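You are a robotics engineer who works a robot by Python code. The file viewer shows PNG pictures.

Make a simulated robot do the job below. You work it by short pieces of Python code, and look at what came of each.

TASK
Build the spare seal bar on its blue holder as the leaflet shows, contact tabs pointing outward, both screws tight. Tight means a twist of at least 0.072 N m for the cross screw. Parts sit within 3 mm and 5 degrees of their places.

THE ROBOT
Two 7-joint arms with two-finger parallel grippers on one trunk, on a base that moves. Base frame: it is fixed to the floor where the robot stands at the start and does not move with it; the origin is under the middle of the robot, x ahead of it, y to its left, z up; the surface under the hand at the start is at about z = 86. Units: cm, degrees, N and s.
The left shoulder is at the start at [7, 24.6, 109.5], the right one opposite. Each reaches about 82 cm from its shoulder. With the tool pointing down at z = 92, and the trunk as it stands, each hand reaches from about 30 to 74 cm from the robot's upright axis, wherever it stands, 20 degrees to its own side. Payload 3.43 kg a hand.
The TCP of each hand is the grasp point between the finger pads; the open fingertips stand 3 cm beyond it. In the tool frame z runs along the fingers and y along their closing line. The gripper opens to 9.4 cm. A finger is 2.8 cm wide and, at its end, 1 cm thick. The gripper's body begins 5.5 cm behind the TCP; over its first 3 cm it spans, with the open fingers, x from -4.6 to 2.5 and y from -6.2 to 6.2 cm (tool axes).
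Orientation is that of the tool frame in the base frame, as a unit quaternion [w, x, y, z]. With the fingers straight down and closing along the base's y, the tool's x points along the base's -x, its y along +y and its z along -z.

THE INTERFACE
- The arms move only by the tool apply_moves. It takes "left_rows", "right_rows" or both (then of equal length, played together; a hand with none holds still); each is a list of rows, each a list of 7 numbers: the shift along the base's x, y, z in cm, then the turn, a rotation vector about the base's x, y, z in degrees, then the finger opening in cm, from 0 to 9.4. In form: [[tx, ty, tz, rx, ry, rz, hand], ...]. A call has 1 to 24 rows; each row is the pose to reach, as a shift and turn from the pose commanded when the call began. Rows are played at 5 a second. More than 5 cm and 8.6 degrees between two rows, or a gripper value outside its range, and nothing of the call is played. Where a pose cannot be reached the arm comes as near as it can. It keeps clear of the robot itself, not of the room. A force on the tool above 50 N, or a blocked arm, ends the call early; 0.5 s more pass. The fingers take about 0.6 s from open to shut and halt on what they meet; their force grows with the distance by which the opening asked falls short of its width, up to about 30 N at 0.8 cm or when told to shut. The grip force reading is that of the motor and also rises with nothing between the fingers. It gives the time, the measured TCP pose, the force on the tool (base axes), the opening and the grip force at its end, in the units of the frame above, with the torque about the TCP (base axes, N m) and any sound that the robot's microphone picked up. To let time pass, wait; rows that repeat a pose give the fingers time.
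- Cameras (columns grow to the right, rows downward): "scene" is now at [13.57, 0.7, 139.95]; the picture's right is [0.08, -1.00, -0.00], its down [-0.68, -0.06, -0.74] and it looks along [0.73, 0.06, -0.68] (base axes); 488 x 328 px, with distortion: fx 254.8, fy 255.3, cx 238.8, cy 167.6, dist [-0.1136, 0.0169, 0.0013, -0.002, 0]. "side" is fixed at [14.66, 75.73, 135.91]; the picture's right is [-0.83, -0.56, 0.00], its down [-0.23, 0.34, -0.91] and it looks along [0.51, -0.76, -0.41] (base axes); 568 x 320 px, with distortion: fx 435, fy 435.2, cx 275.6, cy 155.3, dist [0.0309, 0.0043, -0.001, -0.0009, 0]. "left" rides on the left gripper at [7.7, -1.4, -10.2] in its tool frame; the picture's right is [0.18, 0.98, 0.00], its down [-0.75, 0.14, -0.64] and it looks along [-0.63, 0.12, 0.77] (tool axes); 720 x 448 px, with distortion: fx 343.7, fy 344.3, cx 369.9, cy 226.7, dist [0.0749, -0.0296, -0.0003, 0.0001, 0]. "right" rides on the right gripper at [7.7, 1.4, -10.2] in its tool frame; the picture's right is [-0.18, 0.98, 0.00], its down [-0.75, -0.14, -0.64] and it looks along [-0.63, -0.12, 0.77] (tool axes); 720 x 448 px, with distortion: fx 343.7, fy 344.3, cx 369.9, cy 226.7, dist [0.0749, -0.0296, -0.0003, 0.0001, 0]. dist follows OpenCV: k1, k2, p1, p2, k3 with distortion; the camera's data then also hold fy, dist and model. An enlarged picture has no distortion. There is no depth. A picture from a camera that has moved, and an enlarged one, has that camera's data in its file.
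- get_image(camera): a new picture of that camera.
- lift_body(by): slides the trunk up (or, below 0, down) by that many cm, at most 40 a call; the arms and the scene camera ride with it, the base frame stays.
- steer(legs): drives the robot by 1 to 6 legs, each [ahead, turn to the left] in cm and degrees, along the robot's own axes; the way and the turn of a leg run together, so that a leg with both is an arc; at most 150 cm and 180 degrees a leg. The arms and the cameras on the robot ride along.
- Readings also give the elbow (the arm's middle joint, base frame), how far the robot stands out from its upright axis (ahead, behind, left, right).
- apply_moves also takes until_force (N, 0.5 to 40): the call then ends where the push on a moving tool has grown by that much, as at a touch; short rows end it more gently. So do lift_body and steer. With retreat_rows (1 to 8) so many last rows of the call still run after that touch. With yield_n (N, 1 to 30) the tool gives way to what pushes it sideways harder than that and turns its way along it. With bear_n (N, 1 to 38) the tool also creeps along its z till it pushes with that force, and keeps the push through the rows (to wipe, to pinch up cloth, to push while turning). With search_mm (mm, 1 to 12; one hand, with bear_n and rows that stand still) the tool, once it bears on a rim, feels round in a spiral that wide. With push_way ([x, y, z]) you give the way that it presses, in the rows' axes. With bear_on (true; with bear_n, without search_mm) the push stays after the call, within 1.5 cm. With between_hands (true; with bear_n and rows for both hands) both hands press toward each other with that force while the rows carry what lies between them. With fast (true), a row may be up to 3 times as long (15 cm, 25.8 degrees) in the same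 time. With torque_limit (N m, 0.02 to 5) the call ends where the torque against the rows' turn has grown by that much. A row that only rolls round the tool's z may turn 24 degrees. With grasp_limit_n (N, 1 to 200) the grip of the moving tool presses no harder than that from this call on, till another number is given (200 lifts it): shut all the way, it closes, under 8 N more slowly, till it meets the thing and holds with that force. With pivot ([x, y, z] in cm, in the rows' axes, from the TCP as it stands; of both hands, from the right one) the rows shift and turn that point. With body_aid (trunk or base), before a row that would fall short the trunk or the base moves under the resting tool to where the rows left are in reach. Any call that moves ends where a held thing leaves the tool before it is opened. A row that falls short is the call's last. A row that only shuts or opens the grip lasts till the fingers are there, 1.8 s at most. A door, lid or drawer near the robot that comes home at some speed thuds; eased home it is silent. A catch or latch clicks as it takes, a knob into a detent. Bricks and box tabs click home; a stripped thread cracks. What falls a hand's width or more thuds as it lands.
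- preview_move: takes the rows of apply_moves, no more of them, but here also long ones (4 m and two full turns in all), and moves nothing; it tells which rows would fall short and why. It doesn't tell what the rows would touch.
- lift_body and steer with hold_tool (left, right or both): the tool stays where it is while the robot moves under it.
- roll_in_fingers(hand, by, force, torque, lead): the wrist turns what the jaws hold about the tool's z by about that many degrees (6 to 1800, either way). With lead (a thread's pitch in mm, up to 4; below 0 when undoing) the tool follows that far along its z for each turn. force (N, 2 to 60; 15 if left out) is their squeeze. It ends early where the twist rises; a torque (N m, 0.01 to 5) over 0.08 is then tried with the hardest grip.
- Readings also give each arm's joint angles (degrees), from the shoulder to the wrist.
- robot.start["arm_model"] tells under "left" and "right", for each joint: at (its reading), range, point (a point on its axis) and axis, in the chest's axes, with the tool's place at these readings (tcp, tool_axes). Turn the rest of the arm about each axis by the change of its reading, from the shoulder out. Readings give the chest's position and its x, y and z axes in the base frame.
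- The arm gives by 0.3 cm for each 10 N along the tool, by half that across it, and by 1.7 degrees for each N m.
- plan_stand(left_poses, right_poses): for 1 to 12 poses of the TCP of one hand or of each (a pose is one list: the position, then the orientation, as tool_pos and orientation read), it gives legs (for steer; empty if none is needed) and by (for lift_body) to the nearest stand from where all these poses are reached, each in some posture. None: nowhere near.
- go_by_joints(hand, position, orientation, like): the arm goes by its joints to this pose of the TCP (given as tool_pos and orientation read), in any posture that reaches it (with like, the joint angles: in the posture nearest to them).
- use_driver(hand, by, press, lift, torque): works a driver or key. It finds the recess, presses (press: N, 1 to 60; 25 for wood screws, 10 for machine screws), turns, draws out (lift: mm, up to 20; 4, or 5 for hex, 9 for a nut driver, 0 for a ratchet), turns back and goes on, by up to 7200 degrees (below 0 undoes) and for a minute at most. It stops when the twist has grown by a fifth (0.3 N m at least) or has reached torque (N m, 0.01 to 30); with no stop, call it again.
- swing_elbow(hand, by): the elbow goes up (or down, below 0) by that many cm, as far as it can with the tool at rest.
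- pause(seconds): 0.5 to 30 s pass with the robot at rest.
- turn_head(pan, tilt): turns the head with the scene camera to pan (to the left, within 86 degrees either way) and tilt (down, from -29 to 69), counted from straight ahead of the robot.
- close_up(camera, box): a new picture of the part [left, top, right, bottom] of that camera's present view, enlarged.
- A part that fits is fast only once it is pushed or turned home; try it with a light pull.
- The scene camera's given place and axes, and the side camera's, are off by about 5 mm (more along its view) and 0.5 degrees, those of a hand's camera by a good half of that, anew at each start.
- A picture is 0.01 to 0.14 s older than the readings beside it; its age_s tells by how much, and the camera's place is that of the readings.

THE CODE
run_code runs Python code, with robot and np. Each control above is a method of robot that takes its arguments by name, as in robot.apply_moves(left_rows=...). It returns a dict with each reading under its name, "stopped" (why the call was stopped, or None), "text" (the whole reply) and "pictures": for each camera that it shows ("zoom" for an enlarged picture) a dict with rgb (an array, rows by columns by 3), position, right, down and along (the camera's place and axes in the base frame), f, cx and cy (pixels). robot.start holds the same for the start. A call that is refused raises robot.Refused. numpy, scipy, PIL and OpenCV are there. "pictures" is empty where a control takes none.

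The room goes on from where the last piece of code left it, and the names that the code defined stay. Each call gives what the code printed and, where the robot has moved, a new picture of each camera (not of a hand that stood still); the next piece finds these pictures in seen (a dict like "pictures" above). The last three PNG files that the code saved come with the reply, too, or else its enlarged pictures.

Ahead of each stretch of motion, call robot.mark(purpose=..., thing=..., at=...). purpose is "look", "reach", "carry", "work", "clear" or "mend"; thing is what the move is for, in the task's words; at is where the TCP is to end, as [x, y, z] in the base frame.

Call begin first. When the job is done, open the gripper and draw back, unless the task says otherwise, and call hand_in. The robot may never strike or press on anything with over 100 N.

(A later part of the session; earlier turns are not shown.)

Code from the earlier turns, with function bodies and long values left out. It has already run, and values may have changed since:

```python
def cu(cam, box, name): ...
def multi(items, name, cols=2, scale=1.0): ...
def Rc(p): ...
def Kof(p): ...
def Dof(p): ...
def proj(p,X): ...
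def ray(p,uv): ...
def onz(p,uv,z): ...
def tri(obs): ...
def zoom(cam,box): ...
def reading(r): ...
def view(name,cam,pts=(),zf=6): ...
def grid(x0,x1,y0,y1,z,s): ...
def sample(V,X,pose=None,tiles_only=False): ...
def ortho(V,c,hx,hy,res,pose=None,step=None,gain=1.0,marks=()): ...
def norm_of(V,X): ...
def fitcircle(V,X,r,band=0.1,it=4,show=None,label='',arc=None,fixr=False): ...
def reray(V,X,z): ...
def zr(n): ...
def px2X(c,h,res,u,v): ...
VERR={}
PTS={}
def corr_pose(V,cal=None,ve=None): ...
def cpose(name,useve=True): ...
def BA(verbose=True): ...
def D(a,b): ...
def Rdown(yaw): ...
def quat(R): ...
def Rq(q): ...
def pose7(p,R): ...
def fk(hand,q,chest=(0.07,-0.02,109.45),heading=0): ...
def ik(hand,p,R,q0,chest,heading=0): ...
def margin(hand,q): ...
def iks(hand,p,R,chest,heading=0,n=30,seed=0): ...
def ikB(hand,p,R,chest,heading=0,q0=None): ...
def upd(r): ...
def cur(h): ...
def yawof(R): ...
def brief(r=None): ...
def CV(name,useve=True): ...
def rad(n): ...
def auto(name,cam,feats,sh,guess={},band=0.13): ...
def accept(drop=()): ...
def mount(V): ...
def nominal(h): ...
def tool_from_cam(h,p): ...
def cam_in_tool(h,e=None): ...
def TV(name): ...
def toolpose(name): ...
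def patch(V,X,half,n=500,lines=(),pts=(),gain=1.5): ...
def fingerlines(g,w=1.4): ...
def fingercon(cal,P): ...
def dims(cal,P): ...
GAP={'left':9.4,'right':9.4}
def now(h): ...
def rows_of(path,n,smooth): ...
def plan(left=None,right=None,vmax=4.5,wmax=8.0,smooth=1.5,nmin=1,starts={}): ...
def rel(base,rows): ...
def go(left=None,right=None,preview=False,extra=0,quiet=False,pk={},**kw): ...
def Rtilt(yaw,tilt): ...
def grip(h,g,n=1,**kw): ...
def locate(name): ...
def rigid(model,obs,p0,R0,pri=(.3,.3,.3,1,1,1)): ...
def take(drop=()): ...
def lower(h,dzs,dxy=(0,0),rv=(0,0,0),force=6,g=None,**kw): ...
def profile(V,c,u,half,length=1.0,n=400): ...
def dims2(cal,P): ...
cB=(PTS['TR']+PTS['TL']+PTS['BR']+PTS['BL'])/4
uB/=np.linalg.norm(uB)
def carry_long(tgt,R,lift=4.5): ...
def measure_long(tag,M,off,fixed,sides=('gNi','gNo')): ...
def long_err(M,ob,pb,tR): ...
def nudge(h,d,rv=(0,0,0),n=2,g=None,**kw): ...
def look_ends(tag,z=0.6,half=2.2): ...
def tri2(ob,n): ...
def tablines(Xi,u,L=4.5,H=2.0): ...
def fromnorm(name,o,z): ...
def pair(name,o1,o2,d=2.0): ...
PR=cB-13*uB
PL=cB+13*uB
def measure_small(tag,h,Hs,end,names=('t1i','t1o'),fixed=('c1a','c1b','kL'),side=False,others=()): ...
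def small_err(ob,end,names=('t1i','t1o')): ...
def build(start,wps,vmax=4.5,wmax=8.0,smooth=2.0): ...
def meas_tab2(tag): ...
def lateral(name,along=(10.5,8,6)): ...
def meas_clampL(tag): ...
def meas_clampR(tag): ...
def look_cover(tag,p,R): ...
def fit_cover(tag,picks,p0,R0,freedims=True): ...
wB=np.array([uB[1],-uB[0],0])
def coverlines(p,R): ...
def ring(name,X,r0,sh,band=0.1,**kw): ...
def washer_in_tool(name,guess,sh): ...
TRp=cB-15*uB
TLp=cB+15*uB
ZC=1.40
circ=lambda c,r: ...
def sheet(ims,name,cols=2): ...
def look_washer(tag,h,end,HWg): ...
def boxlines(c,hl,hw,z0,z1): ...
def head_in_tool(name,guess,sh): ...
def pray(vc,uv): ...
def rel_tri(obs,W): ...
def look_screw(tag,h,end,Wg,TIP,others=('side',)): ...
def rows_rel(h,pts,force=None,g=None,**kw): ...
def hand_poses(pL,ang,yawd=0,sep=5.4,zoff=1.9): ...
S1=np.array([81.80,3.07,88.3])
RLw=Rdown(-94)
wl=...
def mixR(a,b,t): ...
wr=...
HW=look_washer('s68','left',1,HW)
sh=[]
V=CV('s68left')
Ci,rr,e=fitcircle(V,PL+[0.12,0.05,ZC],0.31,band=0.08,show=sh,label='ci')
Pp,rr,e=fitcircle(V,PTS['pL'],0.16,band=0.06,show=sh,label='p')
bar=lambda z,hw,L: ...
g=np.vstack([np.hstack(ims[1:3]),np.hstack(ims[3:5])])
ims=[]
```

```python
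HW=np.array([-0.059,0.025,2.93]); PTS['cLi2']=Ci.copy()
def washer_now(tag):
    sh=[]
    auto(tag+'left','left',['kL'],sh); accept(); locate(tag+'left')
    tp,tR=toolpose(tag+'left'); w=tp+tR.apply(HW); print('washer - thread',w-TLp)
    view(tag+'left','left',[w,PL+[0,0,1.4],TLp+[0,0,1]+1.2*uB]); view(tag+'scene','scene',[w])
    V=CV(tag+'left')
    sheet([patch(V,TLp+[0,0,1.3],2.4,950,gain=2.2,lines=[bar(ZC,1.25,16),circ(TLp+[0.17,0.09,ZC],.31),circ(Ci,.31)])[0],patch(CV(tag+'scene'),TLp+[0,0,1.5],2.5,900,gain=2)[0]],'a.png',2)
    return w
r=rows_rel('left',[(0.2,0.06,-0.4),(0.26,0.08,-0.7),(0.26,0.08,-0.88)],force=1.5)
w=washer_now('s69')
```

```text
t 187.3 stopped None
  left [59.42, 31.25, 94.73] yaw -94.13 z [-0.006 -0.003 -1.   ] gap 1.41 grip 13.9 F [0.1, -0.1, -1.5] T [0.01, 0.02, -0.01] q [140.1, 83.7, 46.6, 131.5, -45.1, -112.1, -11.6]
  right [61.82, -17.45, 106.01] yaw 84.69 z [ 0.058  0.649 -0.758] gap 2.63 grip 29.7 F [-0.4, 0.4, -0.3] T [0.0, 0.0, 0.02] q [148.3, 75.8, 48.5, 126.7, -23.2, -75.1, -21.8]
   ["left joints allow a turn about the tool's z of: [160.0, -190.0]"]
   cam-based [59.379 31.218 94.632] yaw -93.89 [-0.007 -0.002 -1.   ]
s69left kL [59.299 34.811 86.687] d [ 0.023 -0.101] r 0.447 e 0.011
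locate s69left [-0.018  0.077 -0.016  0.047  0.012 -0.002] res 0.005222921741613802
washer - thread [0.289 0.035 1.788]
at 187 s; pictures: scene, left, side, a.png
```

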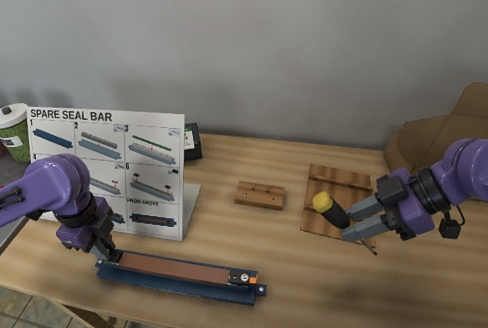

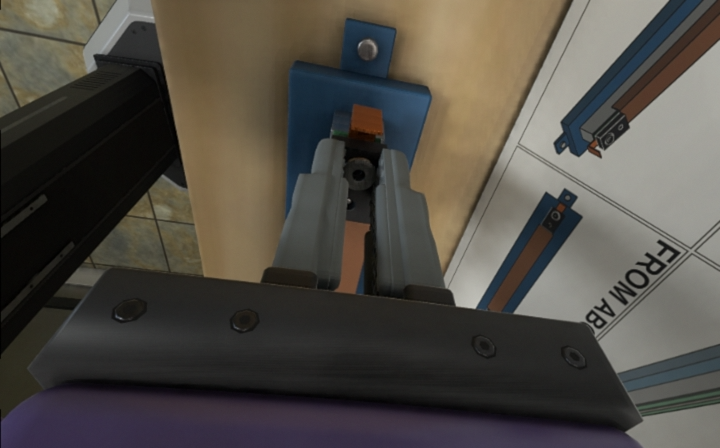

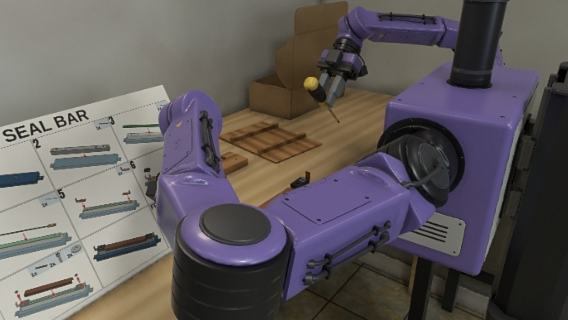

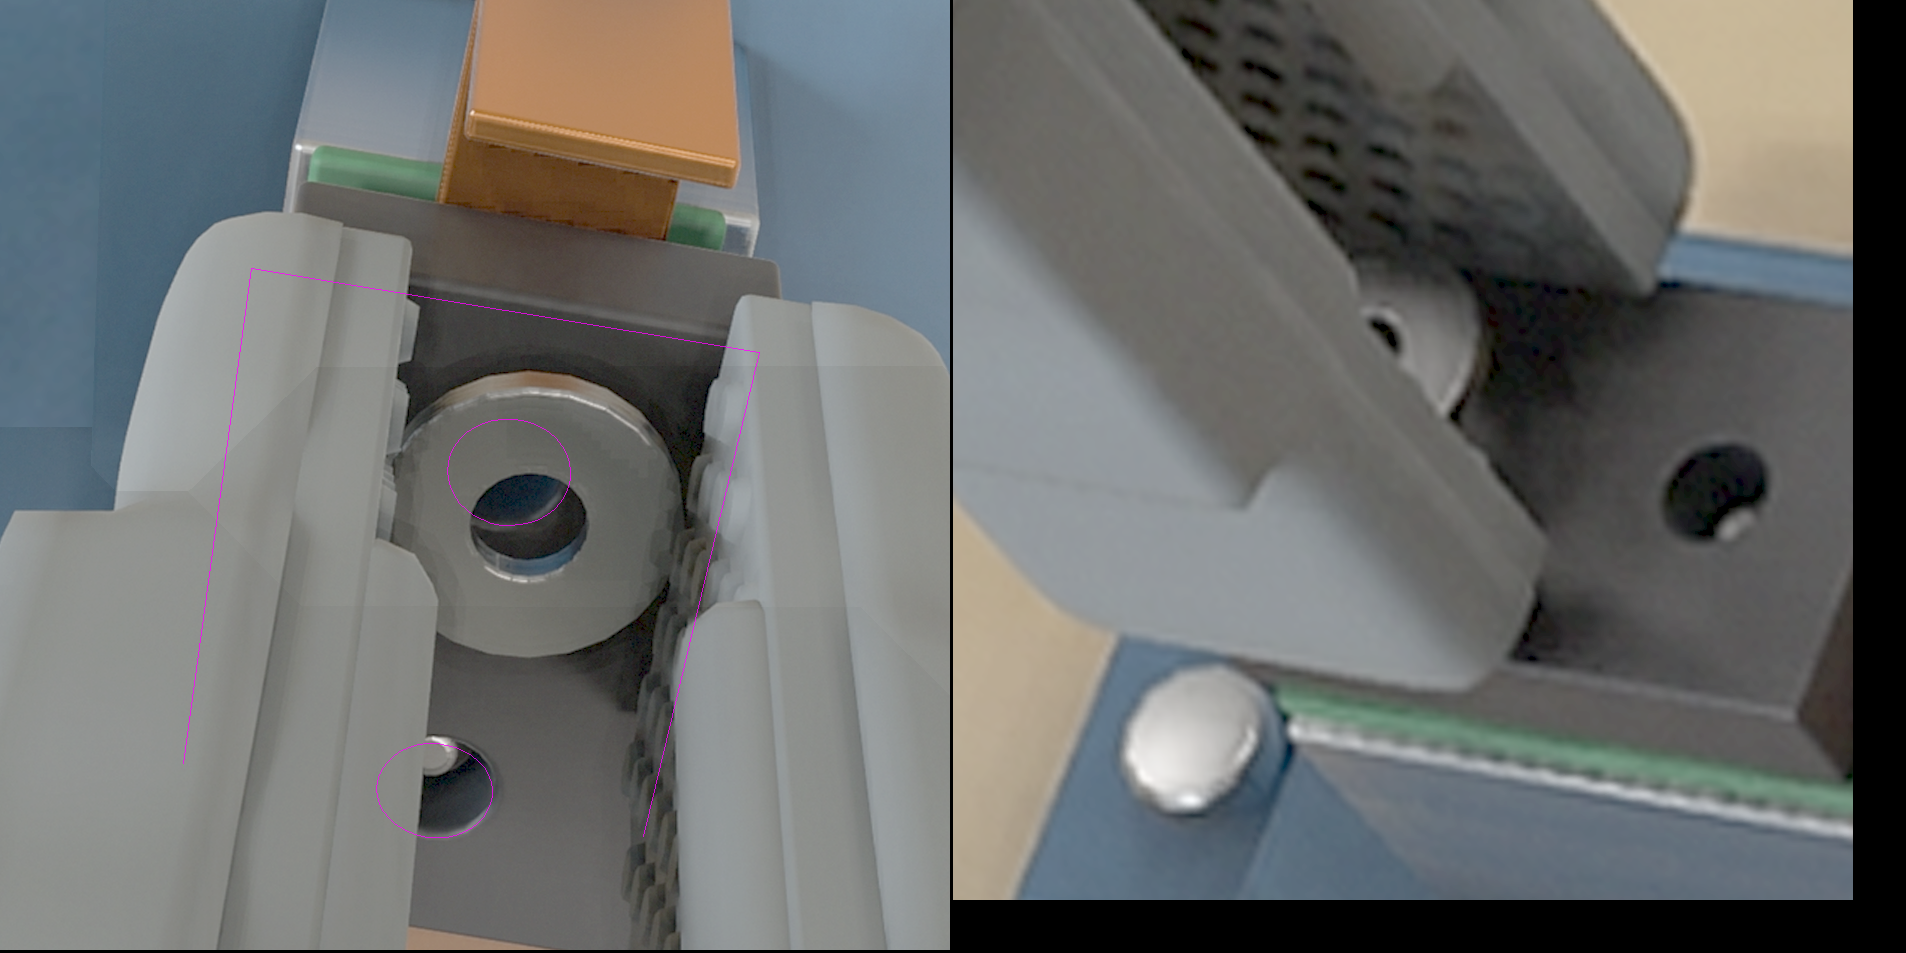

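```python
r=rows_rel('left',[(-0.11,0.03,-0.08)],force=1.5)
w=washer_now('s70')
```

```text
t 187.9 stopped None
  left [59.39, 31.15, 94.74] yaw -94.13 z [-0.006 -0.003 -1.   ] gap 1.41 grip 13.6 F [-0.1, 0.1, -0.7] T [0.01, -0.01, 0.0] q [140.1, 83.8, 46.6, 131.6, -45.2, -112.2, -11.5]
  right [61.82, -17.46, 106.01] yaw 84.69 z [ 0.058  0.649 -0.758] gap 2.63 grip 29.7 F [-0.2, 0.2, -1.5] T [-0.03, -0.01, 0.0] q [148.3, 75.8, 48.5, 126.7, -23.2, -75.1, -21.8]
   ["left joints allow a turn about the tool's z of: [160.0, -190.0]"]
   cam-based [59.424 31.334 94.636] yaw -93.94 [-0.007 -0.002 -1.   ]
s70left kL [59.388 34.927 86.687] d [0.113 0.015] r 0.446 e 0.012
locate s70left [-0.09  -0.012  0.001 -0.008  0.05  -0.012] res 0.0063235197140082446
washer - thread [0.249 0.052 1.817]
at 188 s; pictures: scene, side, a.png
```

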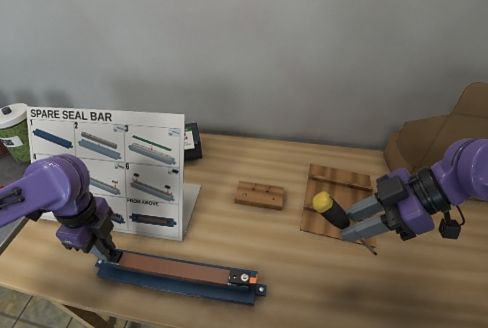

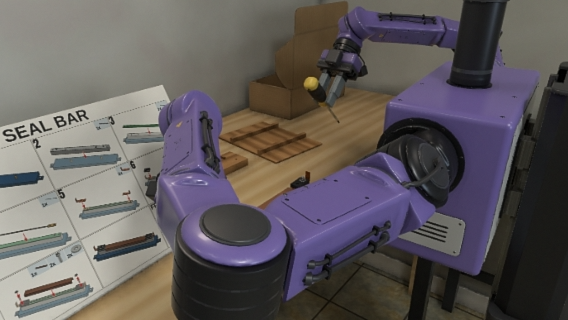

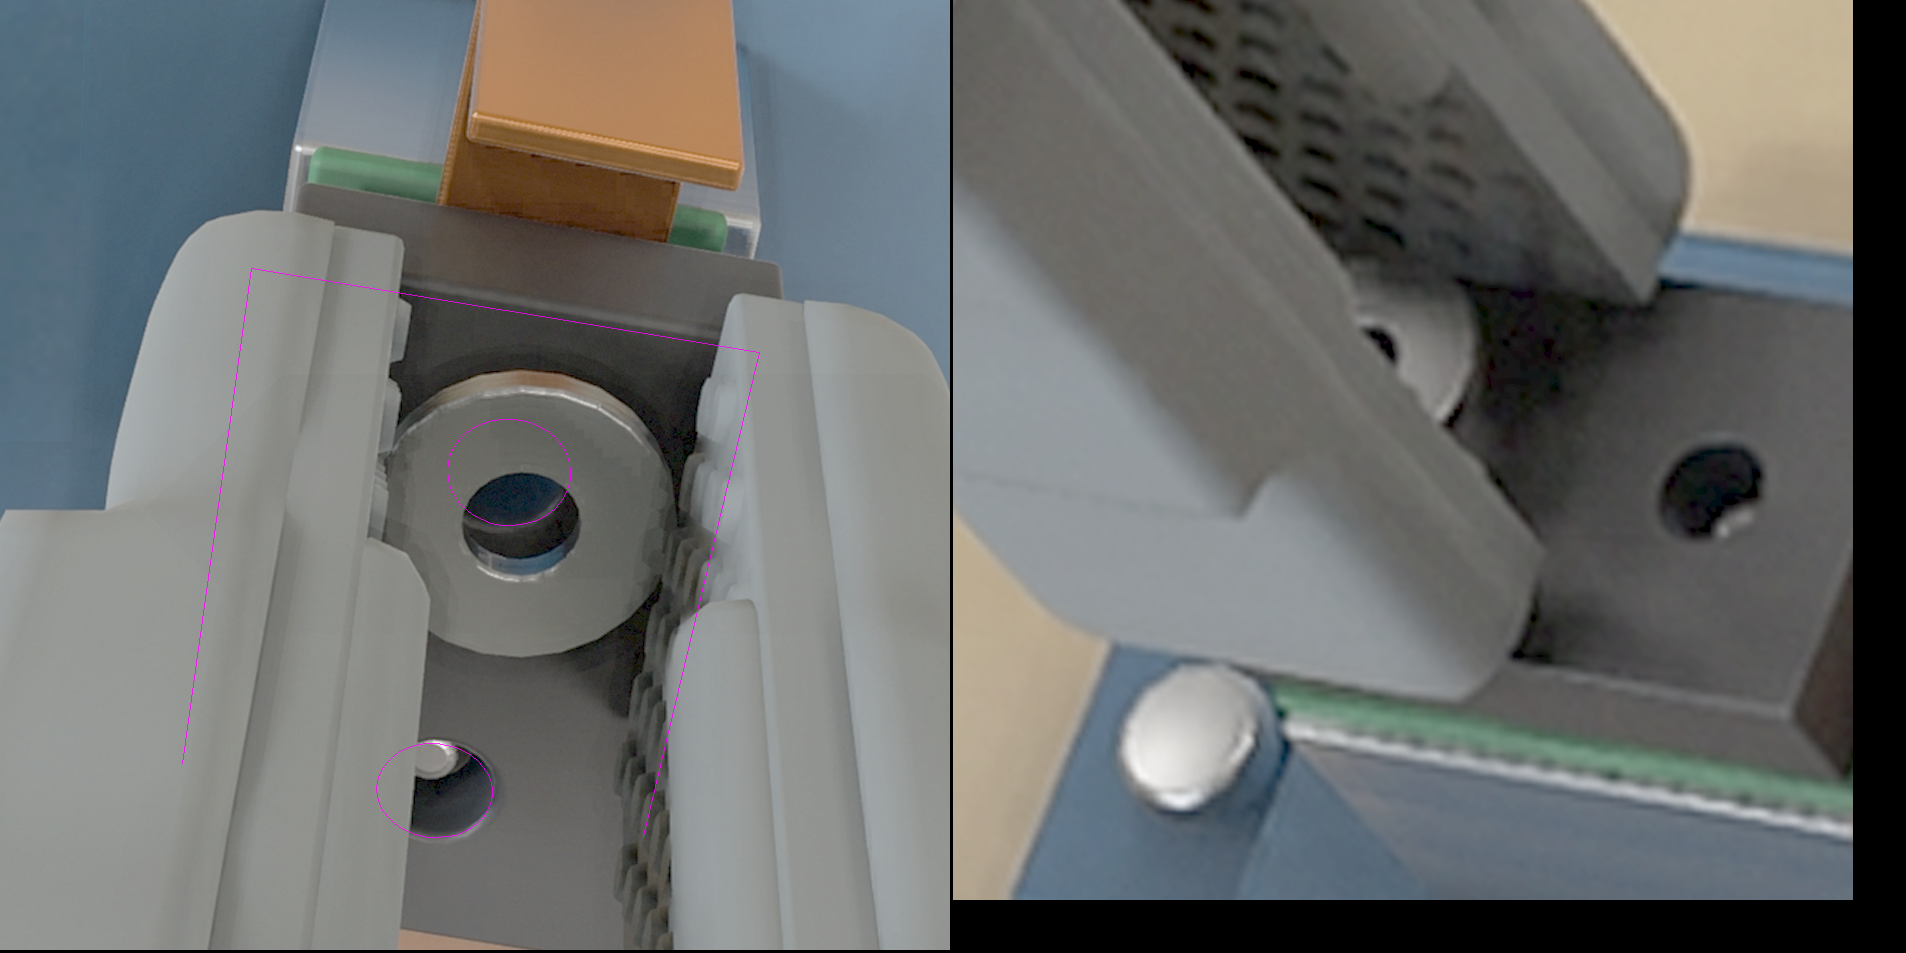

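```python
r=upd(robot.apply_moves(left_rows=[[-0.06,0.01,-0.05,0,0,0,0]],until_force=1.5))
robot.mark(purpose='clear',thing='washer',at=[59.3,31.3,97.5])
r=upd(robot.apply_moves(left_rows=[[0,0,0,0,0,0,1.9],[0,0,0.5,0,0,0,1.9],[0,-0.1,1.6,0,0,0,1.9],[0,-0.3,2.6,0,0,0,1.8]])); GAP['left']=1.8; brief()
sh=[]
auto('s71left','left',['kL'],sh); accept(); locate('s71left')
view('s71left','left',[TLp+[0.17,0.09,1.58],PL+[0,0,1.4],TLp+[0,0,1]+1.2*uB])
V=CV('s71left')
WL,rr,e=fitcircle(V,TLp+[0.17,0.07,1.58],0.745,band=0.2,it=2); WL,rr,e=fitcircle(V,WL,0.745,band=0.06,show=sh,label='w'); print(WL-TLp,rr,e)
WL2,rr,e=fitcircle(V,WL,0.286,band=0.05,show=sh,label='w'); print(WL2-TLp,rr,e)
sheet([patch(V,TLp+[0,0,1.3],2.4,950,gain=2.2,lines=[bar(ZC,1.25,16),circ(TLp+[0.17,0.09,ZC],.31),circ(Ci,.31)])[0],patch(V,WL,0.6,950,gain=2.8)[0]],'a.png',2)
```

```text
t 190.0 stopped None
  left [59.23, 30.95, 97.04] yaw -94.30 z [-0.004 -0.001 -1.   ] gap 1.87 grip 0.1 F [0.0, 0.1, -0.4] T [-0.02, -0.04, 0.0] q [143.0, 82.8, 48.0, 131.1, -39.6, -115.9, -9.3]
  right [61.82, -17.47, 106.0] yaw 84.69 z [ 0.058  0.649 -0.758] gap 2.63 grip 29.7 F [0.4, -0.6, -1.0] T [-0.03, 0.0, 0.0] q [148.3, 75.8, 48.5, 126.7, -23.2, -75.1, -21.8]
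   ["left joints allow a turn about the tool's z of: [160.0, -190.0]"]
s71left kL [59.297 34.8   86.687] d [ 0.021 -0.112] r 0.411 e 0.007
locate s71left [-0.015  0.084 -0.014  0.056  0.011 -0.001] res 0.005376764726146842
[0.206 0.155 1.58 ] 0.7451808681253771 0.0008744726131801328
[0.206 0.155 1.58 ] 0.2817870659717186 0.0015552099907268913
at 190 s; pictures: scene, left, side, a.png
```

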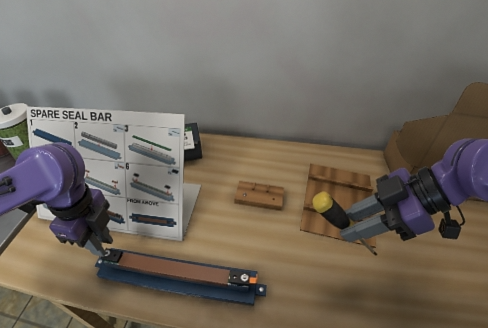

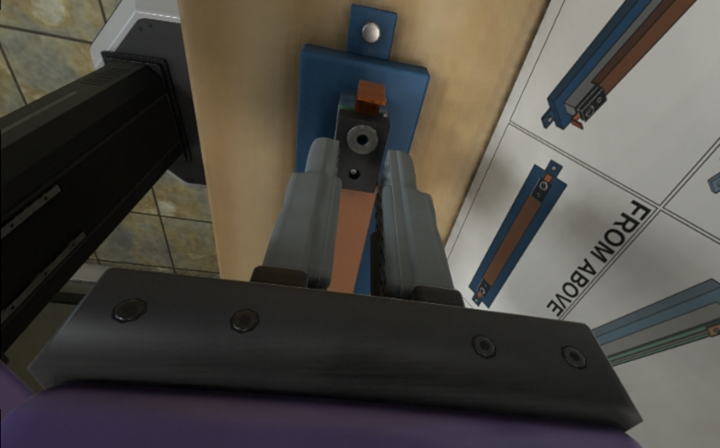

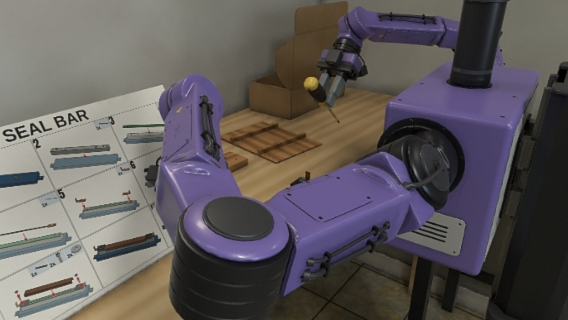

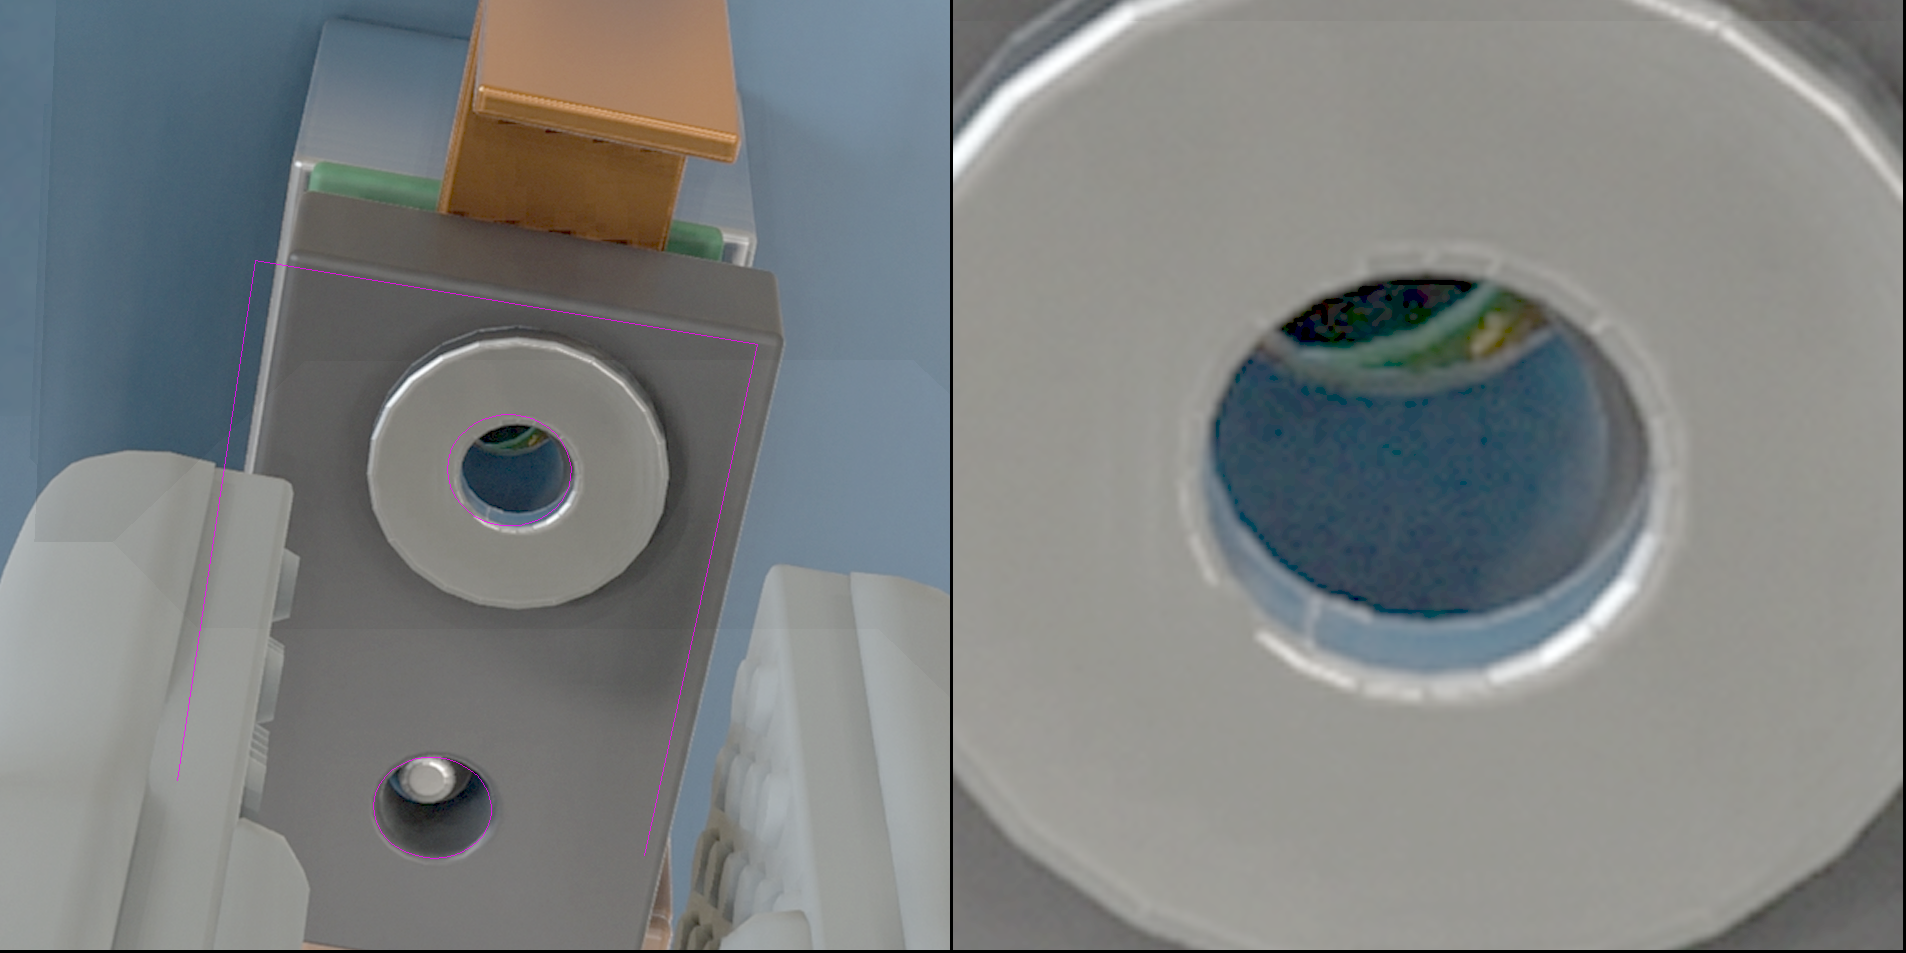

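```python
robot.mark(purpose='reach',thing='screw',at=[81.8,3.07,90.95])
wl=[(np.array([61,17,99]),RLw,1.7,4.2),(np.array([69,5,99]),RLw,1.6,4.2),(np.array([78.5,3.1,97]),RLw,1.6,3.8),(S1+[-0.2,0,5.6],RLw,1.6,2.2),(S1+[0,0,4.0],RLw,1.6,1.0)]
r=go(left=wl)
view('s72left','left',[S1]); tp,tR=toolpose('s72left')
sh=[]; H,Hs=head_in_tool('s72left',tR.inv().apply(S1-tp),sh); print('world',tR.apply(H))
sheet(sh+[patch(TV('s72left'),H,1.6,600,pts=[H],gain=2)[0]],'a.png',3)
```

```text
t 193.5 stopped None
  left [81.78, 3.06, 92.57] yaw -94.30 z [ 0.002  0.004 -1.   ] gap 1.7 grip 0.0 F [-0.4, 0.8, -0.3] T [-0.02, 0.0, -0.01] q [107.1, 7.0, 63.8, 61.3, -35.0, -93.9, -18.6]
  right [61.83, -17.48, 106.01] yaw 84.69 z [ 0.058  0.649 -0.758] gap 2.63 grip 30.3 F [-0.6, -0.3, 0.3] T [0.0, 0.04, -0.01] q [148.2, 75.9, 48.4, 126.7, -23.4, -75.0, -21.9]
   ["left joints allow a turn about the tool's z of: [170.0, -220.0]"]
   left 15 rows; at [81.612  3.227 92.509] yaw -94.05 miss [-0.188  0.157  0.209] [ 0.155  0.016 -0.053]
s72left head [-0.12   0.223  4.208] r 0.3802 e 0.008 [-0.147  0.191  4.208] r 0.3117 by size [0.174 0.177 3.678] [0.4   0.107 3.224]
world [ 0.213 -0.124 -4.209]
at 194 s; pictures: scene, left, side, a.png
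```

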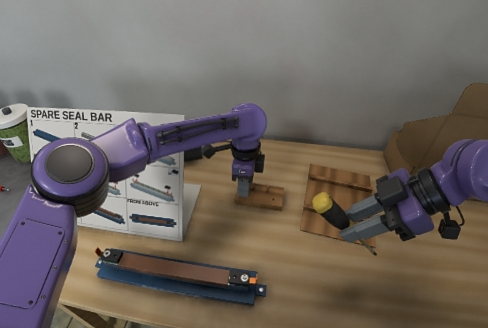

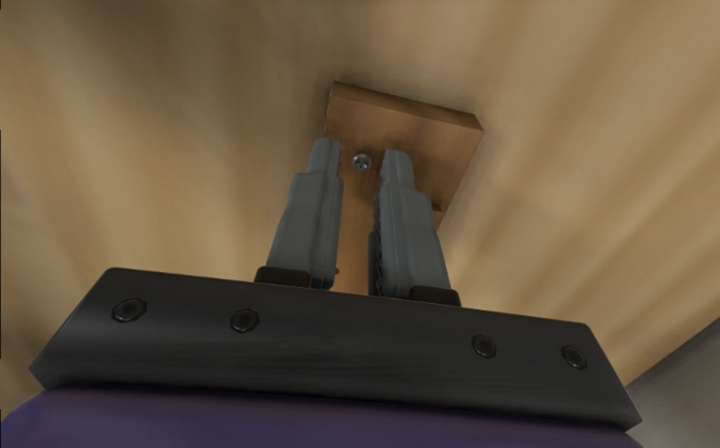

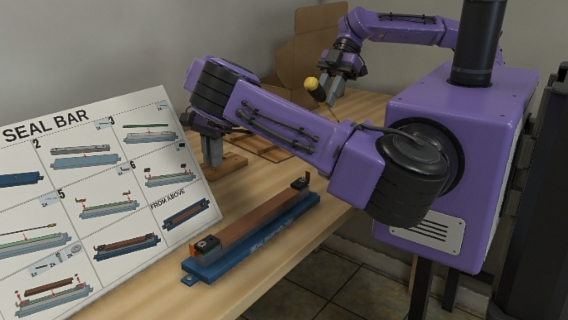

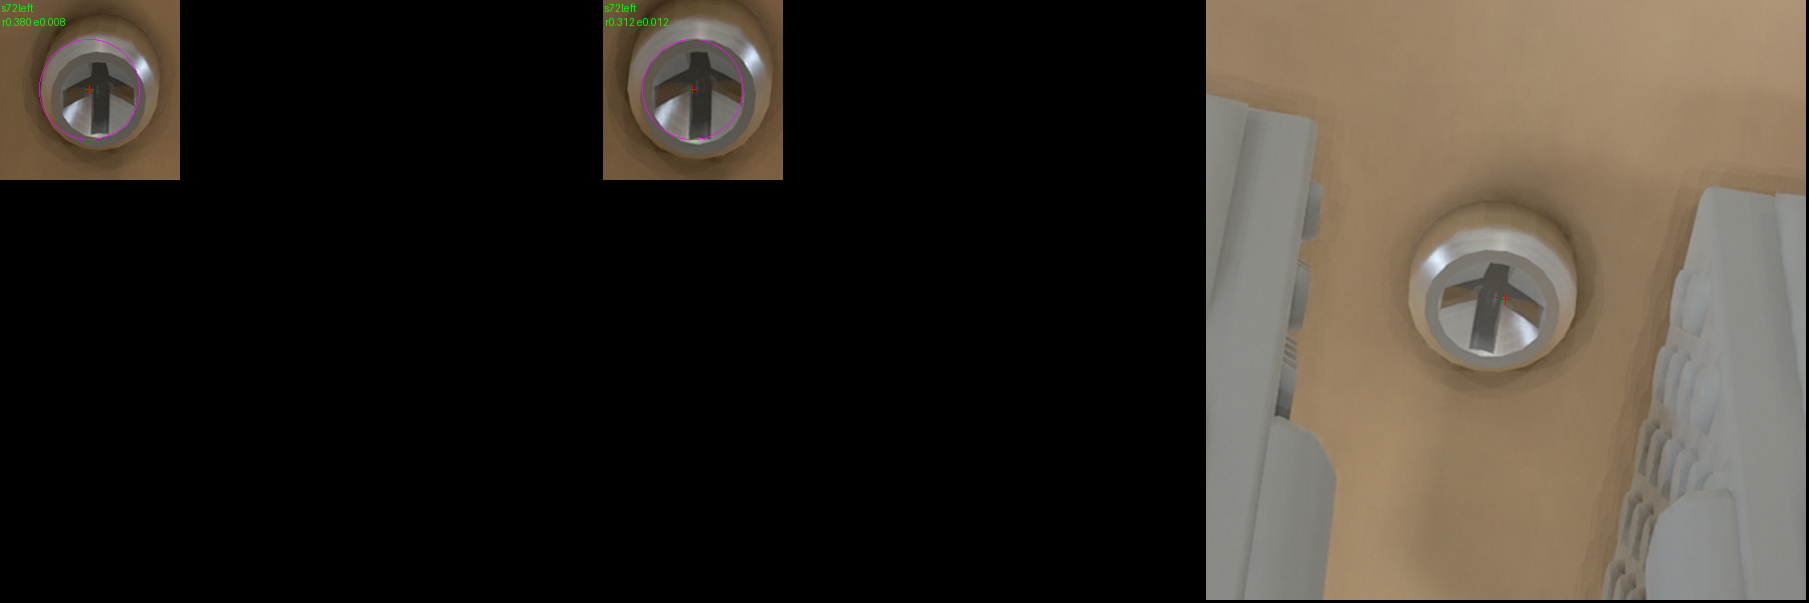

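```python
r=lower('left',[0.55,1.05,1.35,1.5,1.62,1.73,1.83],dxy=(0.14,-0.19),force=2.5)
view('s73left','left',[S1]); 
sh=[]; X2,r2,e2=fitcircle(TV('s73left'),np.array([0,0,2.68]),0.29,band=0.1,show=sh,label='h'); print(X2,r2,e2)
sheet(sh+[patch(TV('s73left'),np.array([0,0,2.68]),1.6,700,pts=[[0,0,2.68]],lines=[circ(np.array([0,0,2.68]),.366)],gain=2)[0]],'a.png',3)
```

```text
t 195.6 stopped stopped in row 7 (left hand): the force on the tool changed by as much as was asked; the commanded pose now lies on the row's line, as far along as the tool got
  left [81.9, 2.8, 91.04] yaw -94.30 z [ 0.001  0.001 -1.   ] gap 1.69 grip 0.1 F [-0.3, 0.1, -0.1] T [0.04, 0.05, 0.01] q [105.6, 6.1, 63.0, 60.2, -36.0, -92.1, -19.5]
  right [61.81, -17.47, 106.01] yaw 84.69 z [ 0.058  0.649 -0.758] gap 2.63 grip 29.9 F [-0.1, -0.4, -0.9] T [0.0, -0.01, 0.02] q [148.1, 75.9, 48.4, 126.8, -23.4, -75.0, -21.9]
   ["left joints allow a turn about the tool's z of: [170.0, -220.0]", "stopped in row 7 (left hand): the force on the tool changed by as much as was asked; the commanded pose now lies on the row's line, as far along as the tool got"]
   cam-based [81.937  3.071 90.903] yaw -94.00 [-0.     0.002 -1.   ]
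[0.037 0.031 2.68 ] 0.3535400169736157 0.016888689414606722
at 196 s; pictures: scene, left, side, a.png
```

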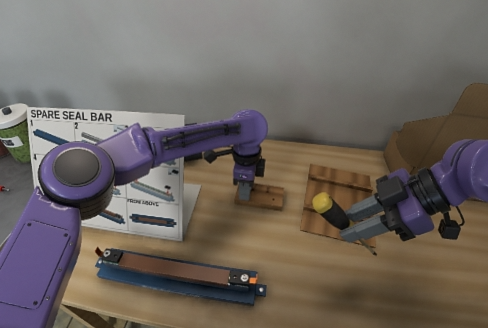

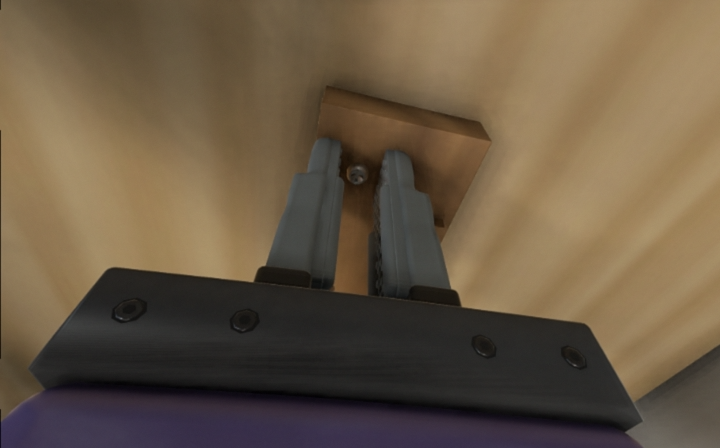

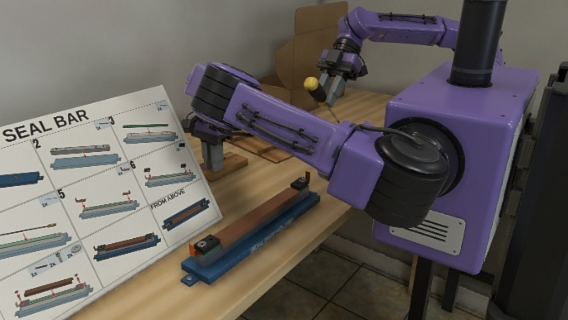

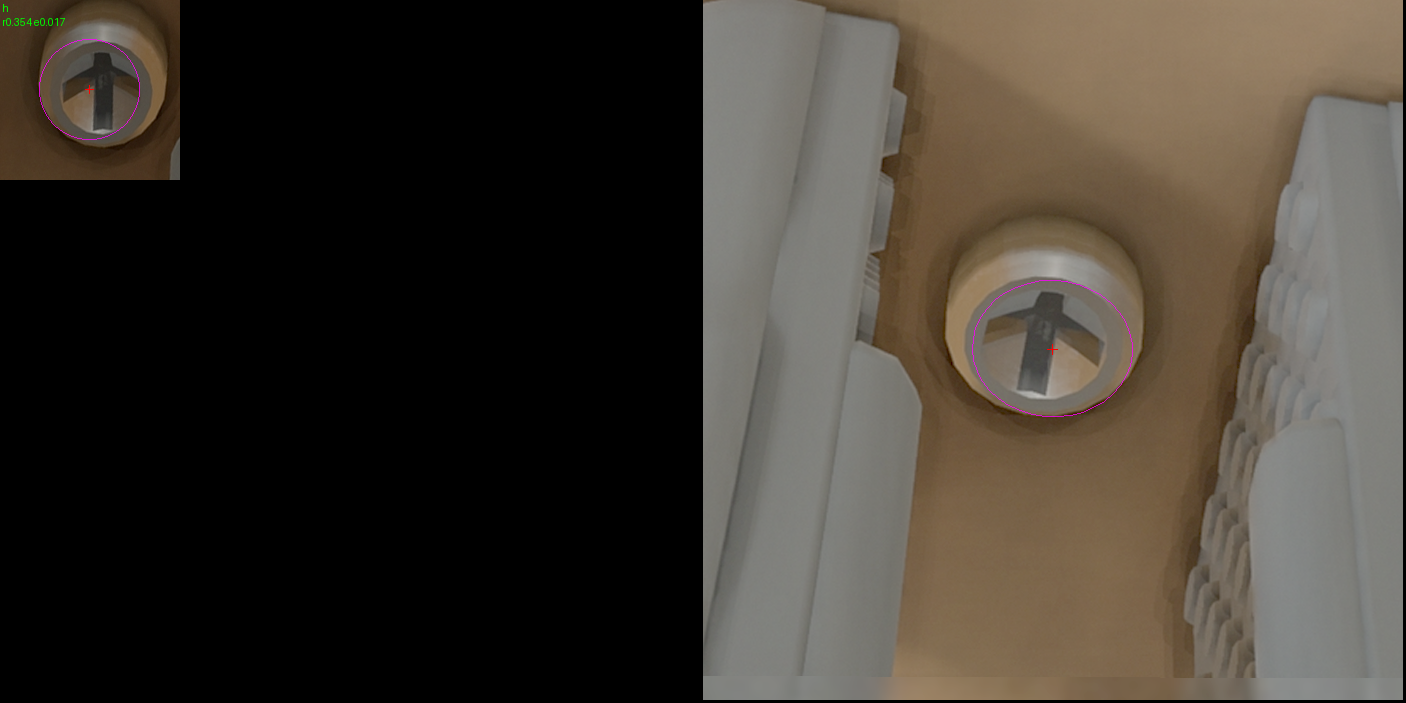

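```python
r=upd(robot.apply_moves(left_rows=[[0,0,0,0,0,0,1.6],[0,0,0,0,0,0,1.6],[0,0,0,0,0,0,0]],bear_n=2.5,grasp_limit_n=15)); GAP['left']=0; brief()
assert 0.7<r['left_finger_gap']<1.0
p0,R0=now('left')
tgt=TLp+np.array([0.19,0.12,0]); tgt[2]=97.5
robot.mark(purpose='carry',thing='screw',at=[float(tgt[0]),float(tgt[1]),95.0])
wl=[(p0+[0,0,0.6],R0,0,0.4),(p0+[0,0,2.6],R0,0,0.7),(p0+[-1.5,0,5.5],R0,0,2.0),(np.array([69,5,99.5]),RLw,0,4.0),(np.array([61,17,100]),RLw,0,4.0),(tgt+[0.1,-2.5,1.8],RLw,0,3.5),(tgt+[0,0,0.5],RLw,0,1.8),(tgt,RLw,0,0.6)]
r=go(left=wl)
sh=[]
auto('s74left','left',['kL'],sh); accept(); locate('s74left')
tp,tR=toolpose('s74left'); print(tp-TLp)
Xc=tp+tR.apply([0,0,4.3])
view('s74left','left',[Xc,TLp+[0,0,1.5]])
view('s74side','side',[Xc]); view('s74right','right',[Xc]); view('s74scene','scene',[Xc])
ax=[[tp+tR.apply([0,0,2.7]),tp+tR.apply([0,0,5.0])]]
sheet([patch(CV('s74left'),Xc,2.0,900,gain=2.2,lines=ax)[0],patch(CV('s74scene'),Xc,3,900,gain=2)[0],patch(CV('s74side'),Xc,3,900,gain=1.8)[0],patch(CV('s74right'),Xc,3,900,gain=2)[0]],'a.png',2)
```

```text
t 196.8 stopped None
  left [81.96, 3.01, 91.03] yaw -94.30 z [ 0.001  0.001 -1.   ] gap 0.81 grip 19.6 F [0.9, 0.7, 4.0] T [-0.04, -0.01, 0.03] q [105.6, 6.2, 62.9, 60.2, -36.0, -92.0, -19.7]
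  right [61.8, -17.47, 106.01] yaw 84.69 z [ 0.058  0.649 -0.758] gap 2.63 grip 30.0 F [0.4, -0.5, -0.5] T [0.03, 0.05, 0.0] q [148.1, 75.9, 48.4, 126.8, -23.4, -75.0, -21.9]
   ["left joints allow a turn about the tool's z of: [170.0, -220.0]"]
t 201.3 stopped None
  left [59.36, 31.07, 97.57] yaw -93.65 z [ 0.002  0.004 -1.   ] gap 0.81 grip 19.7 F [-0.1, -0.8, -0.2] T [-0.02, 0.01, 0.02] q [145.6, 82.5, 45.8, 131.2, -39.6, -115.8, -8.8]
  right [61.82, -17.46, 106.01] yaw 84.69 z [ 0.058  0.649 -0.758] gap 2.63 grip 30.5 F [0.1, 0.5, -1.4] T [0.01, 0.0, 0.0] q [148.1, 75.9, 48.4, 126.8, -23.5, -74.9, -22.0]
   ["left joints allow a turn about the tool's z of: [160.0, -180.0]"]
   left 20 rows; at [59.27  31.076 97.467] yaw -93.56 miss [ 0.009 -0.247 -0.033] [0.166 0.008 0.444]
s74left kL [59.264 34.917 86.687] d [-0.012  0.005] r 0.412 e 0.007
locate s74left [ 0.009 -0.004  0.001 -0.003 -0.007  0.001] res 0.0006794407921533788
[ 0.209 -0.131  7.577]
at 201 s; pictures: scene, left, side, a.png
```

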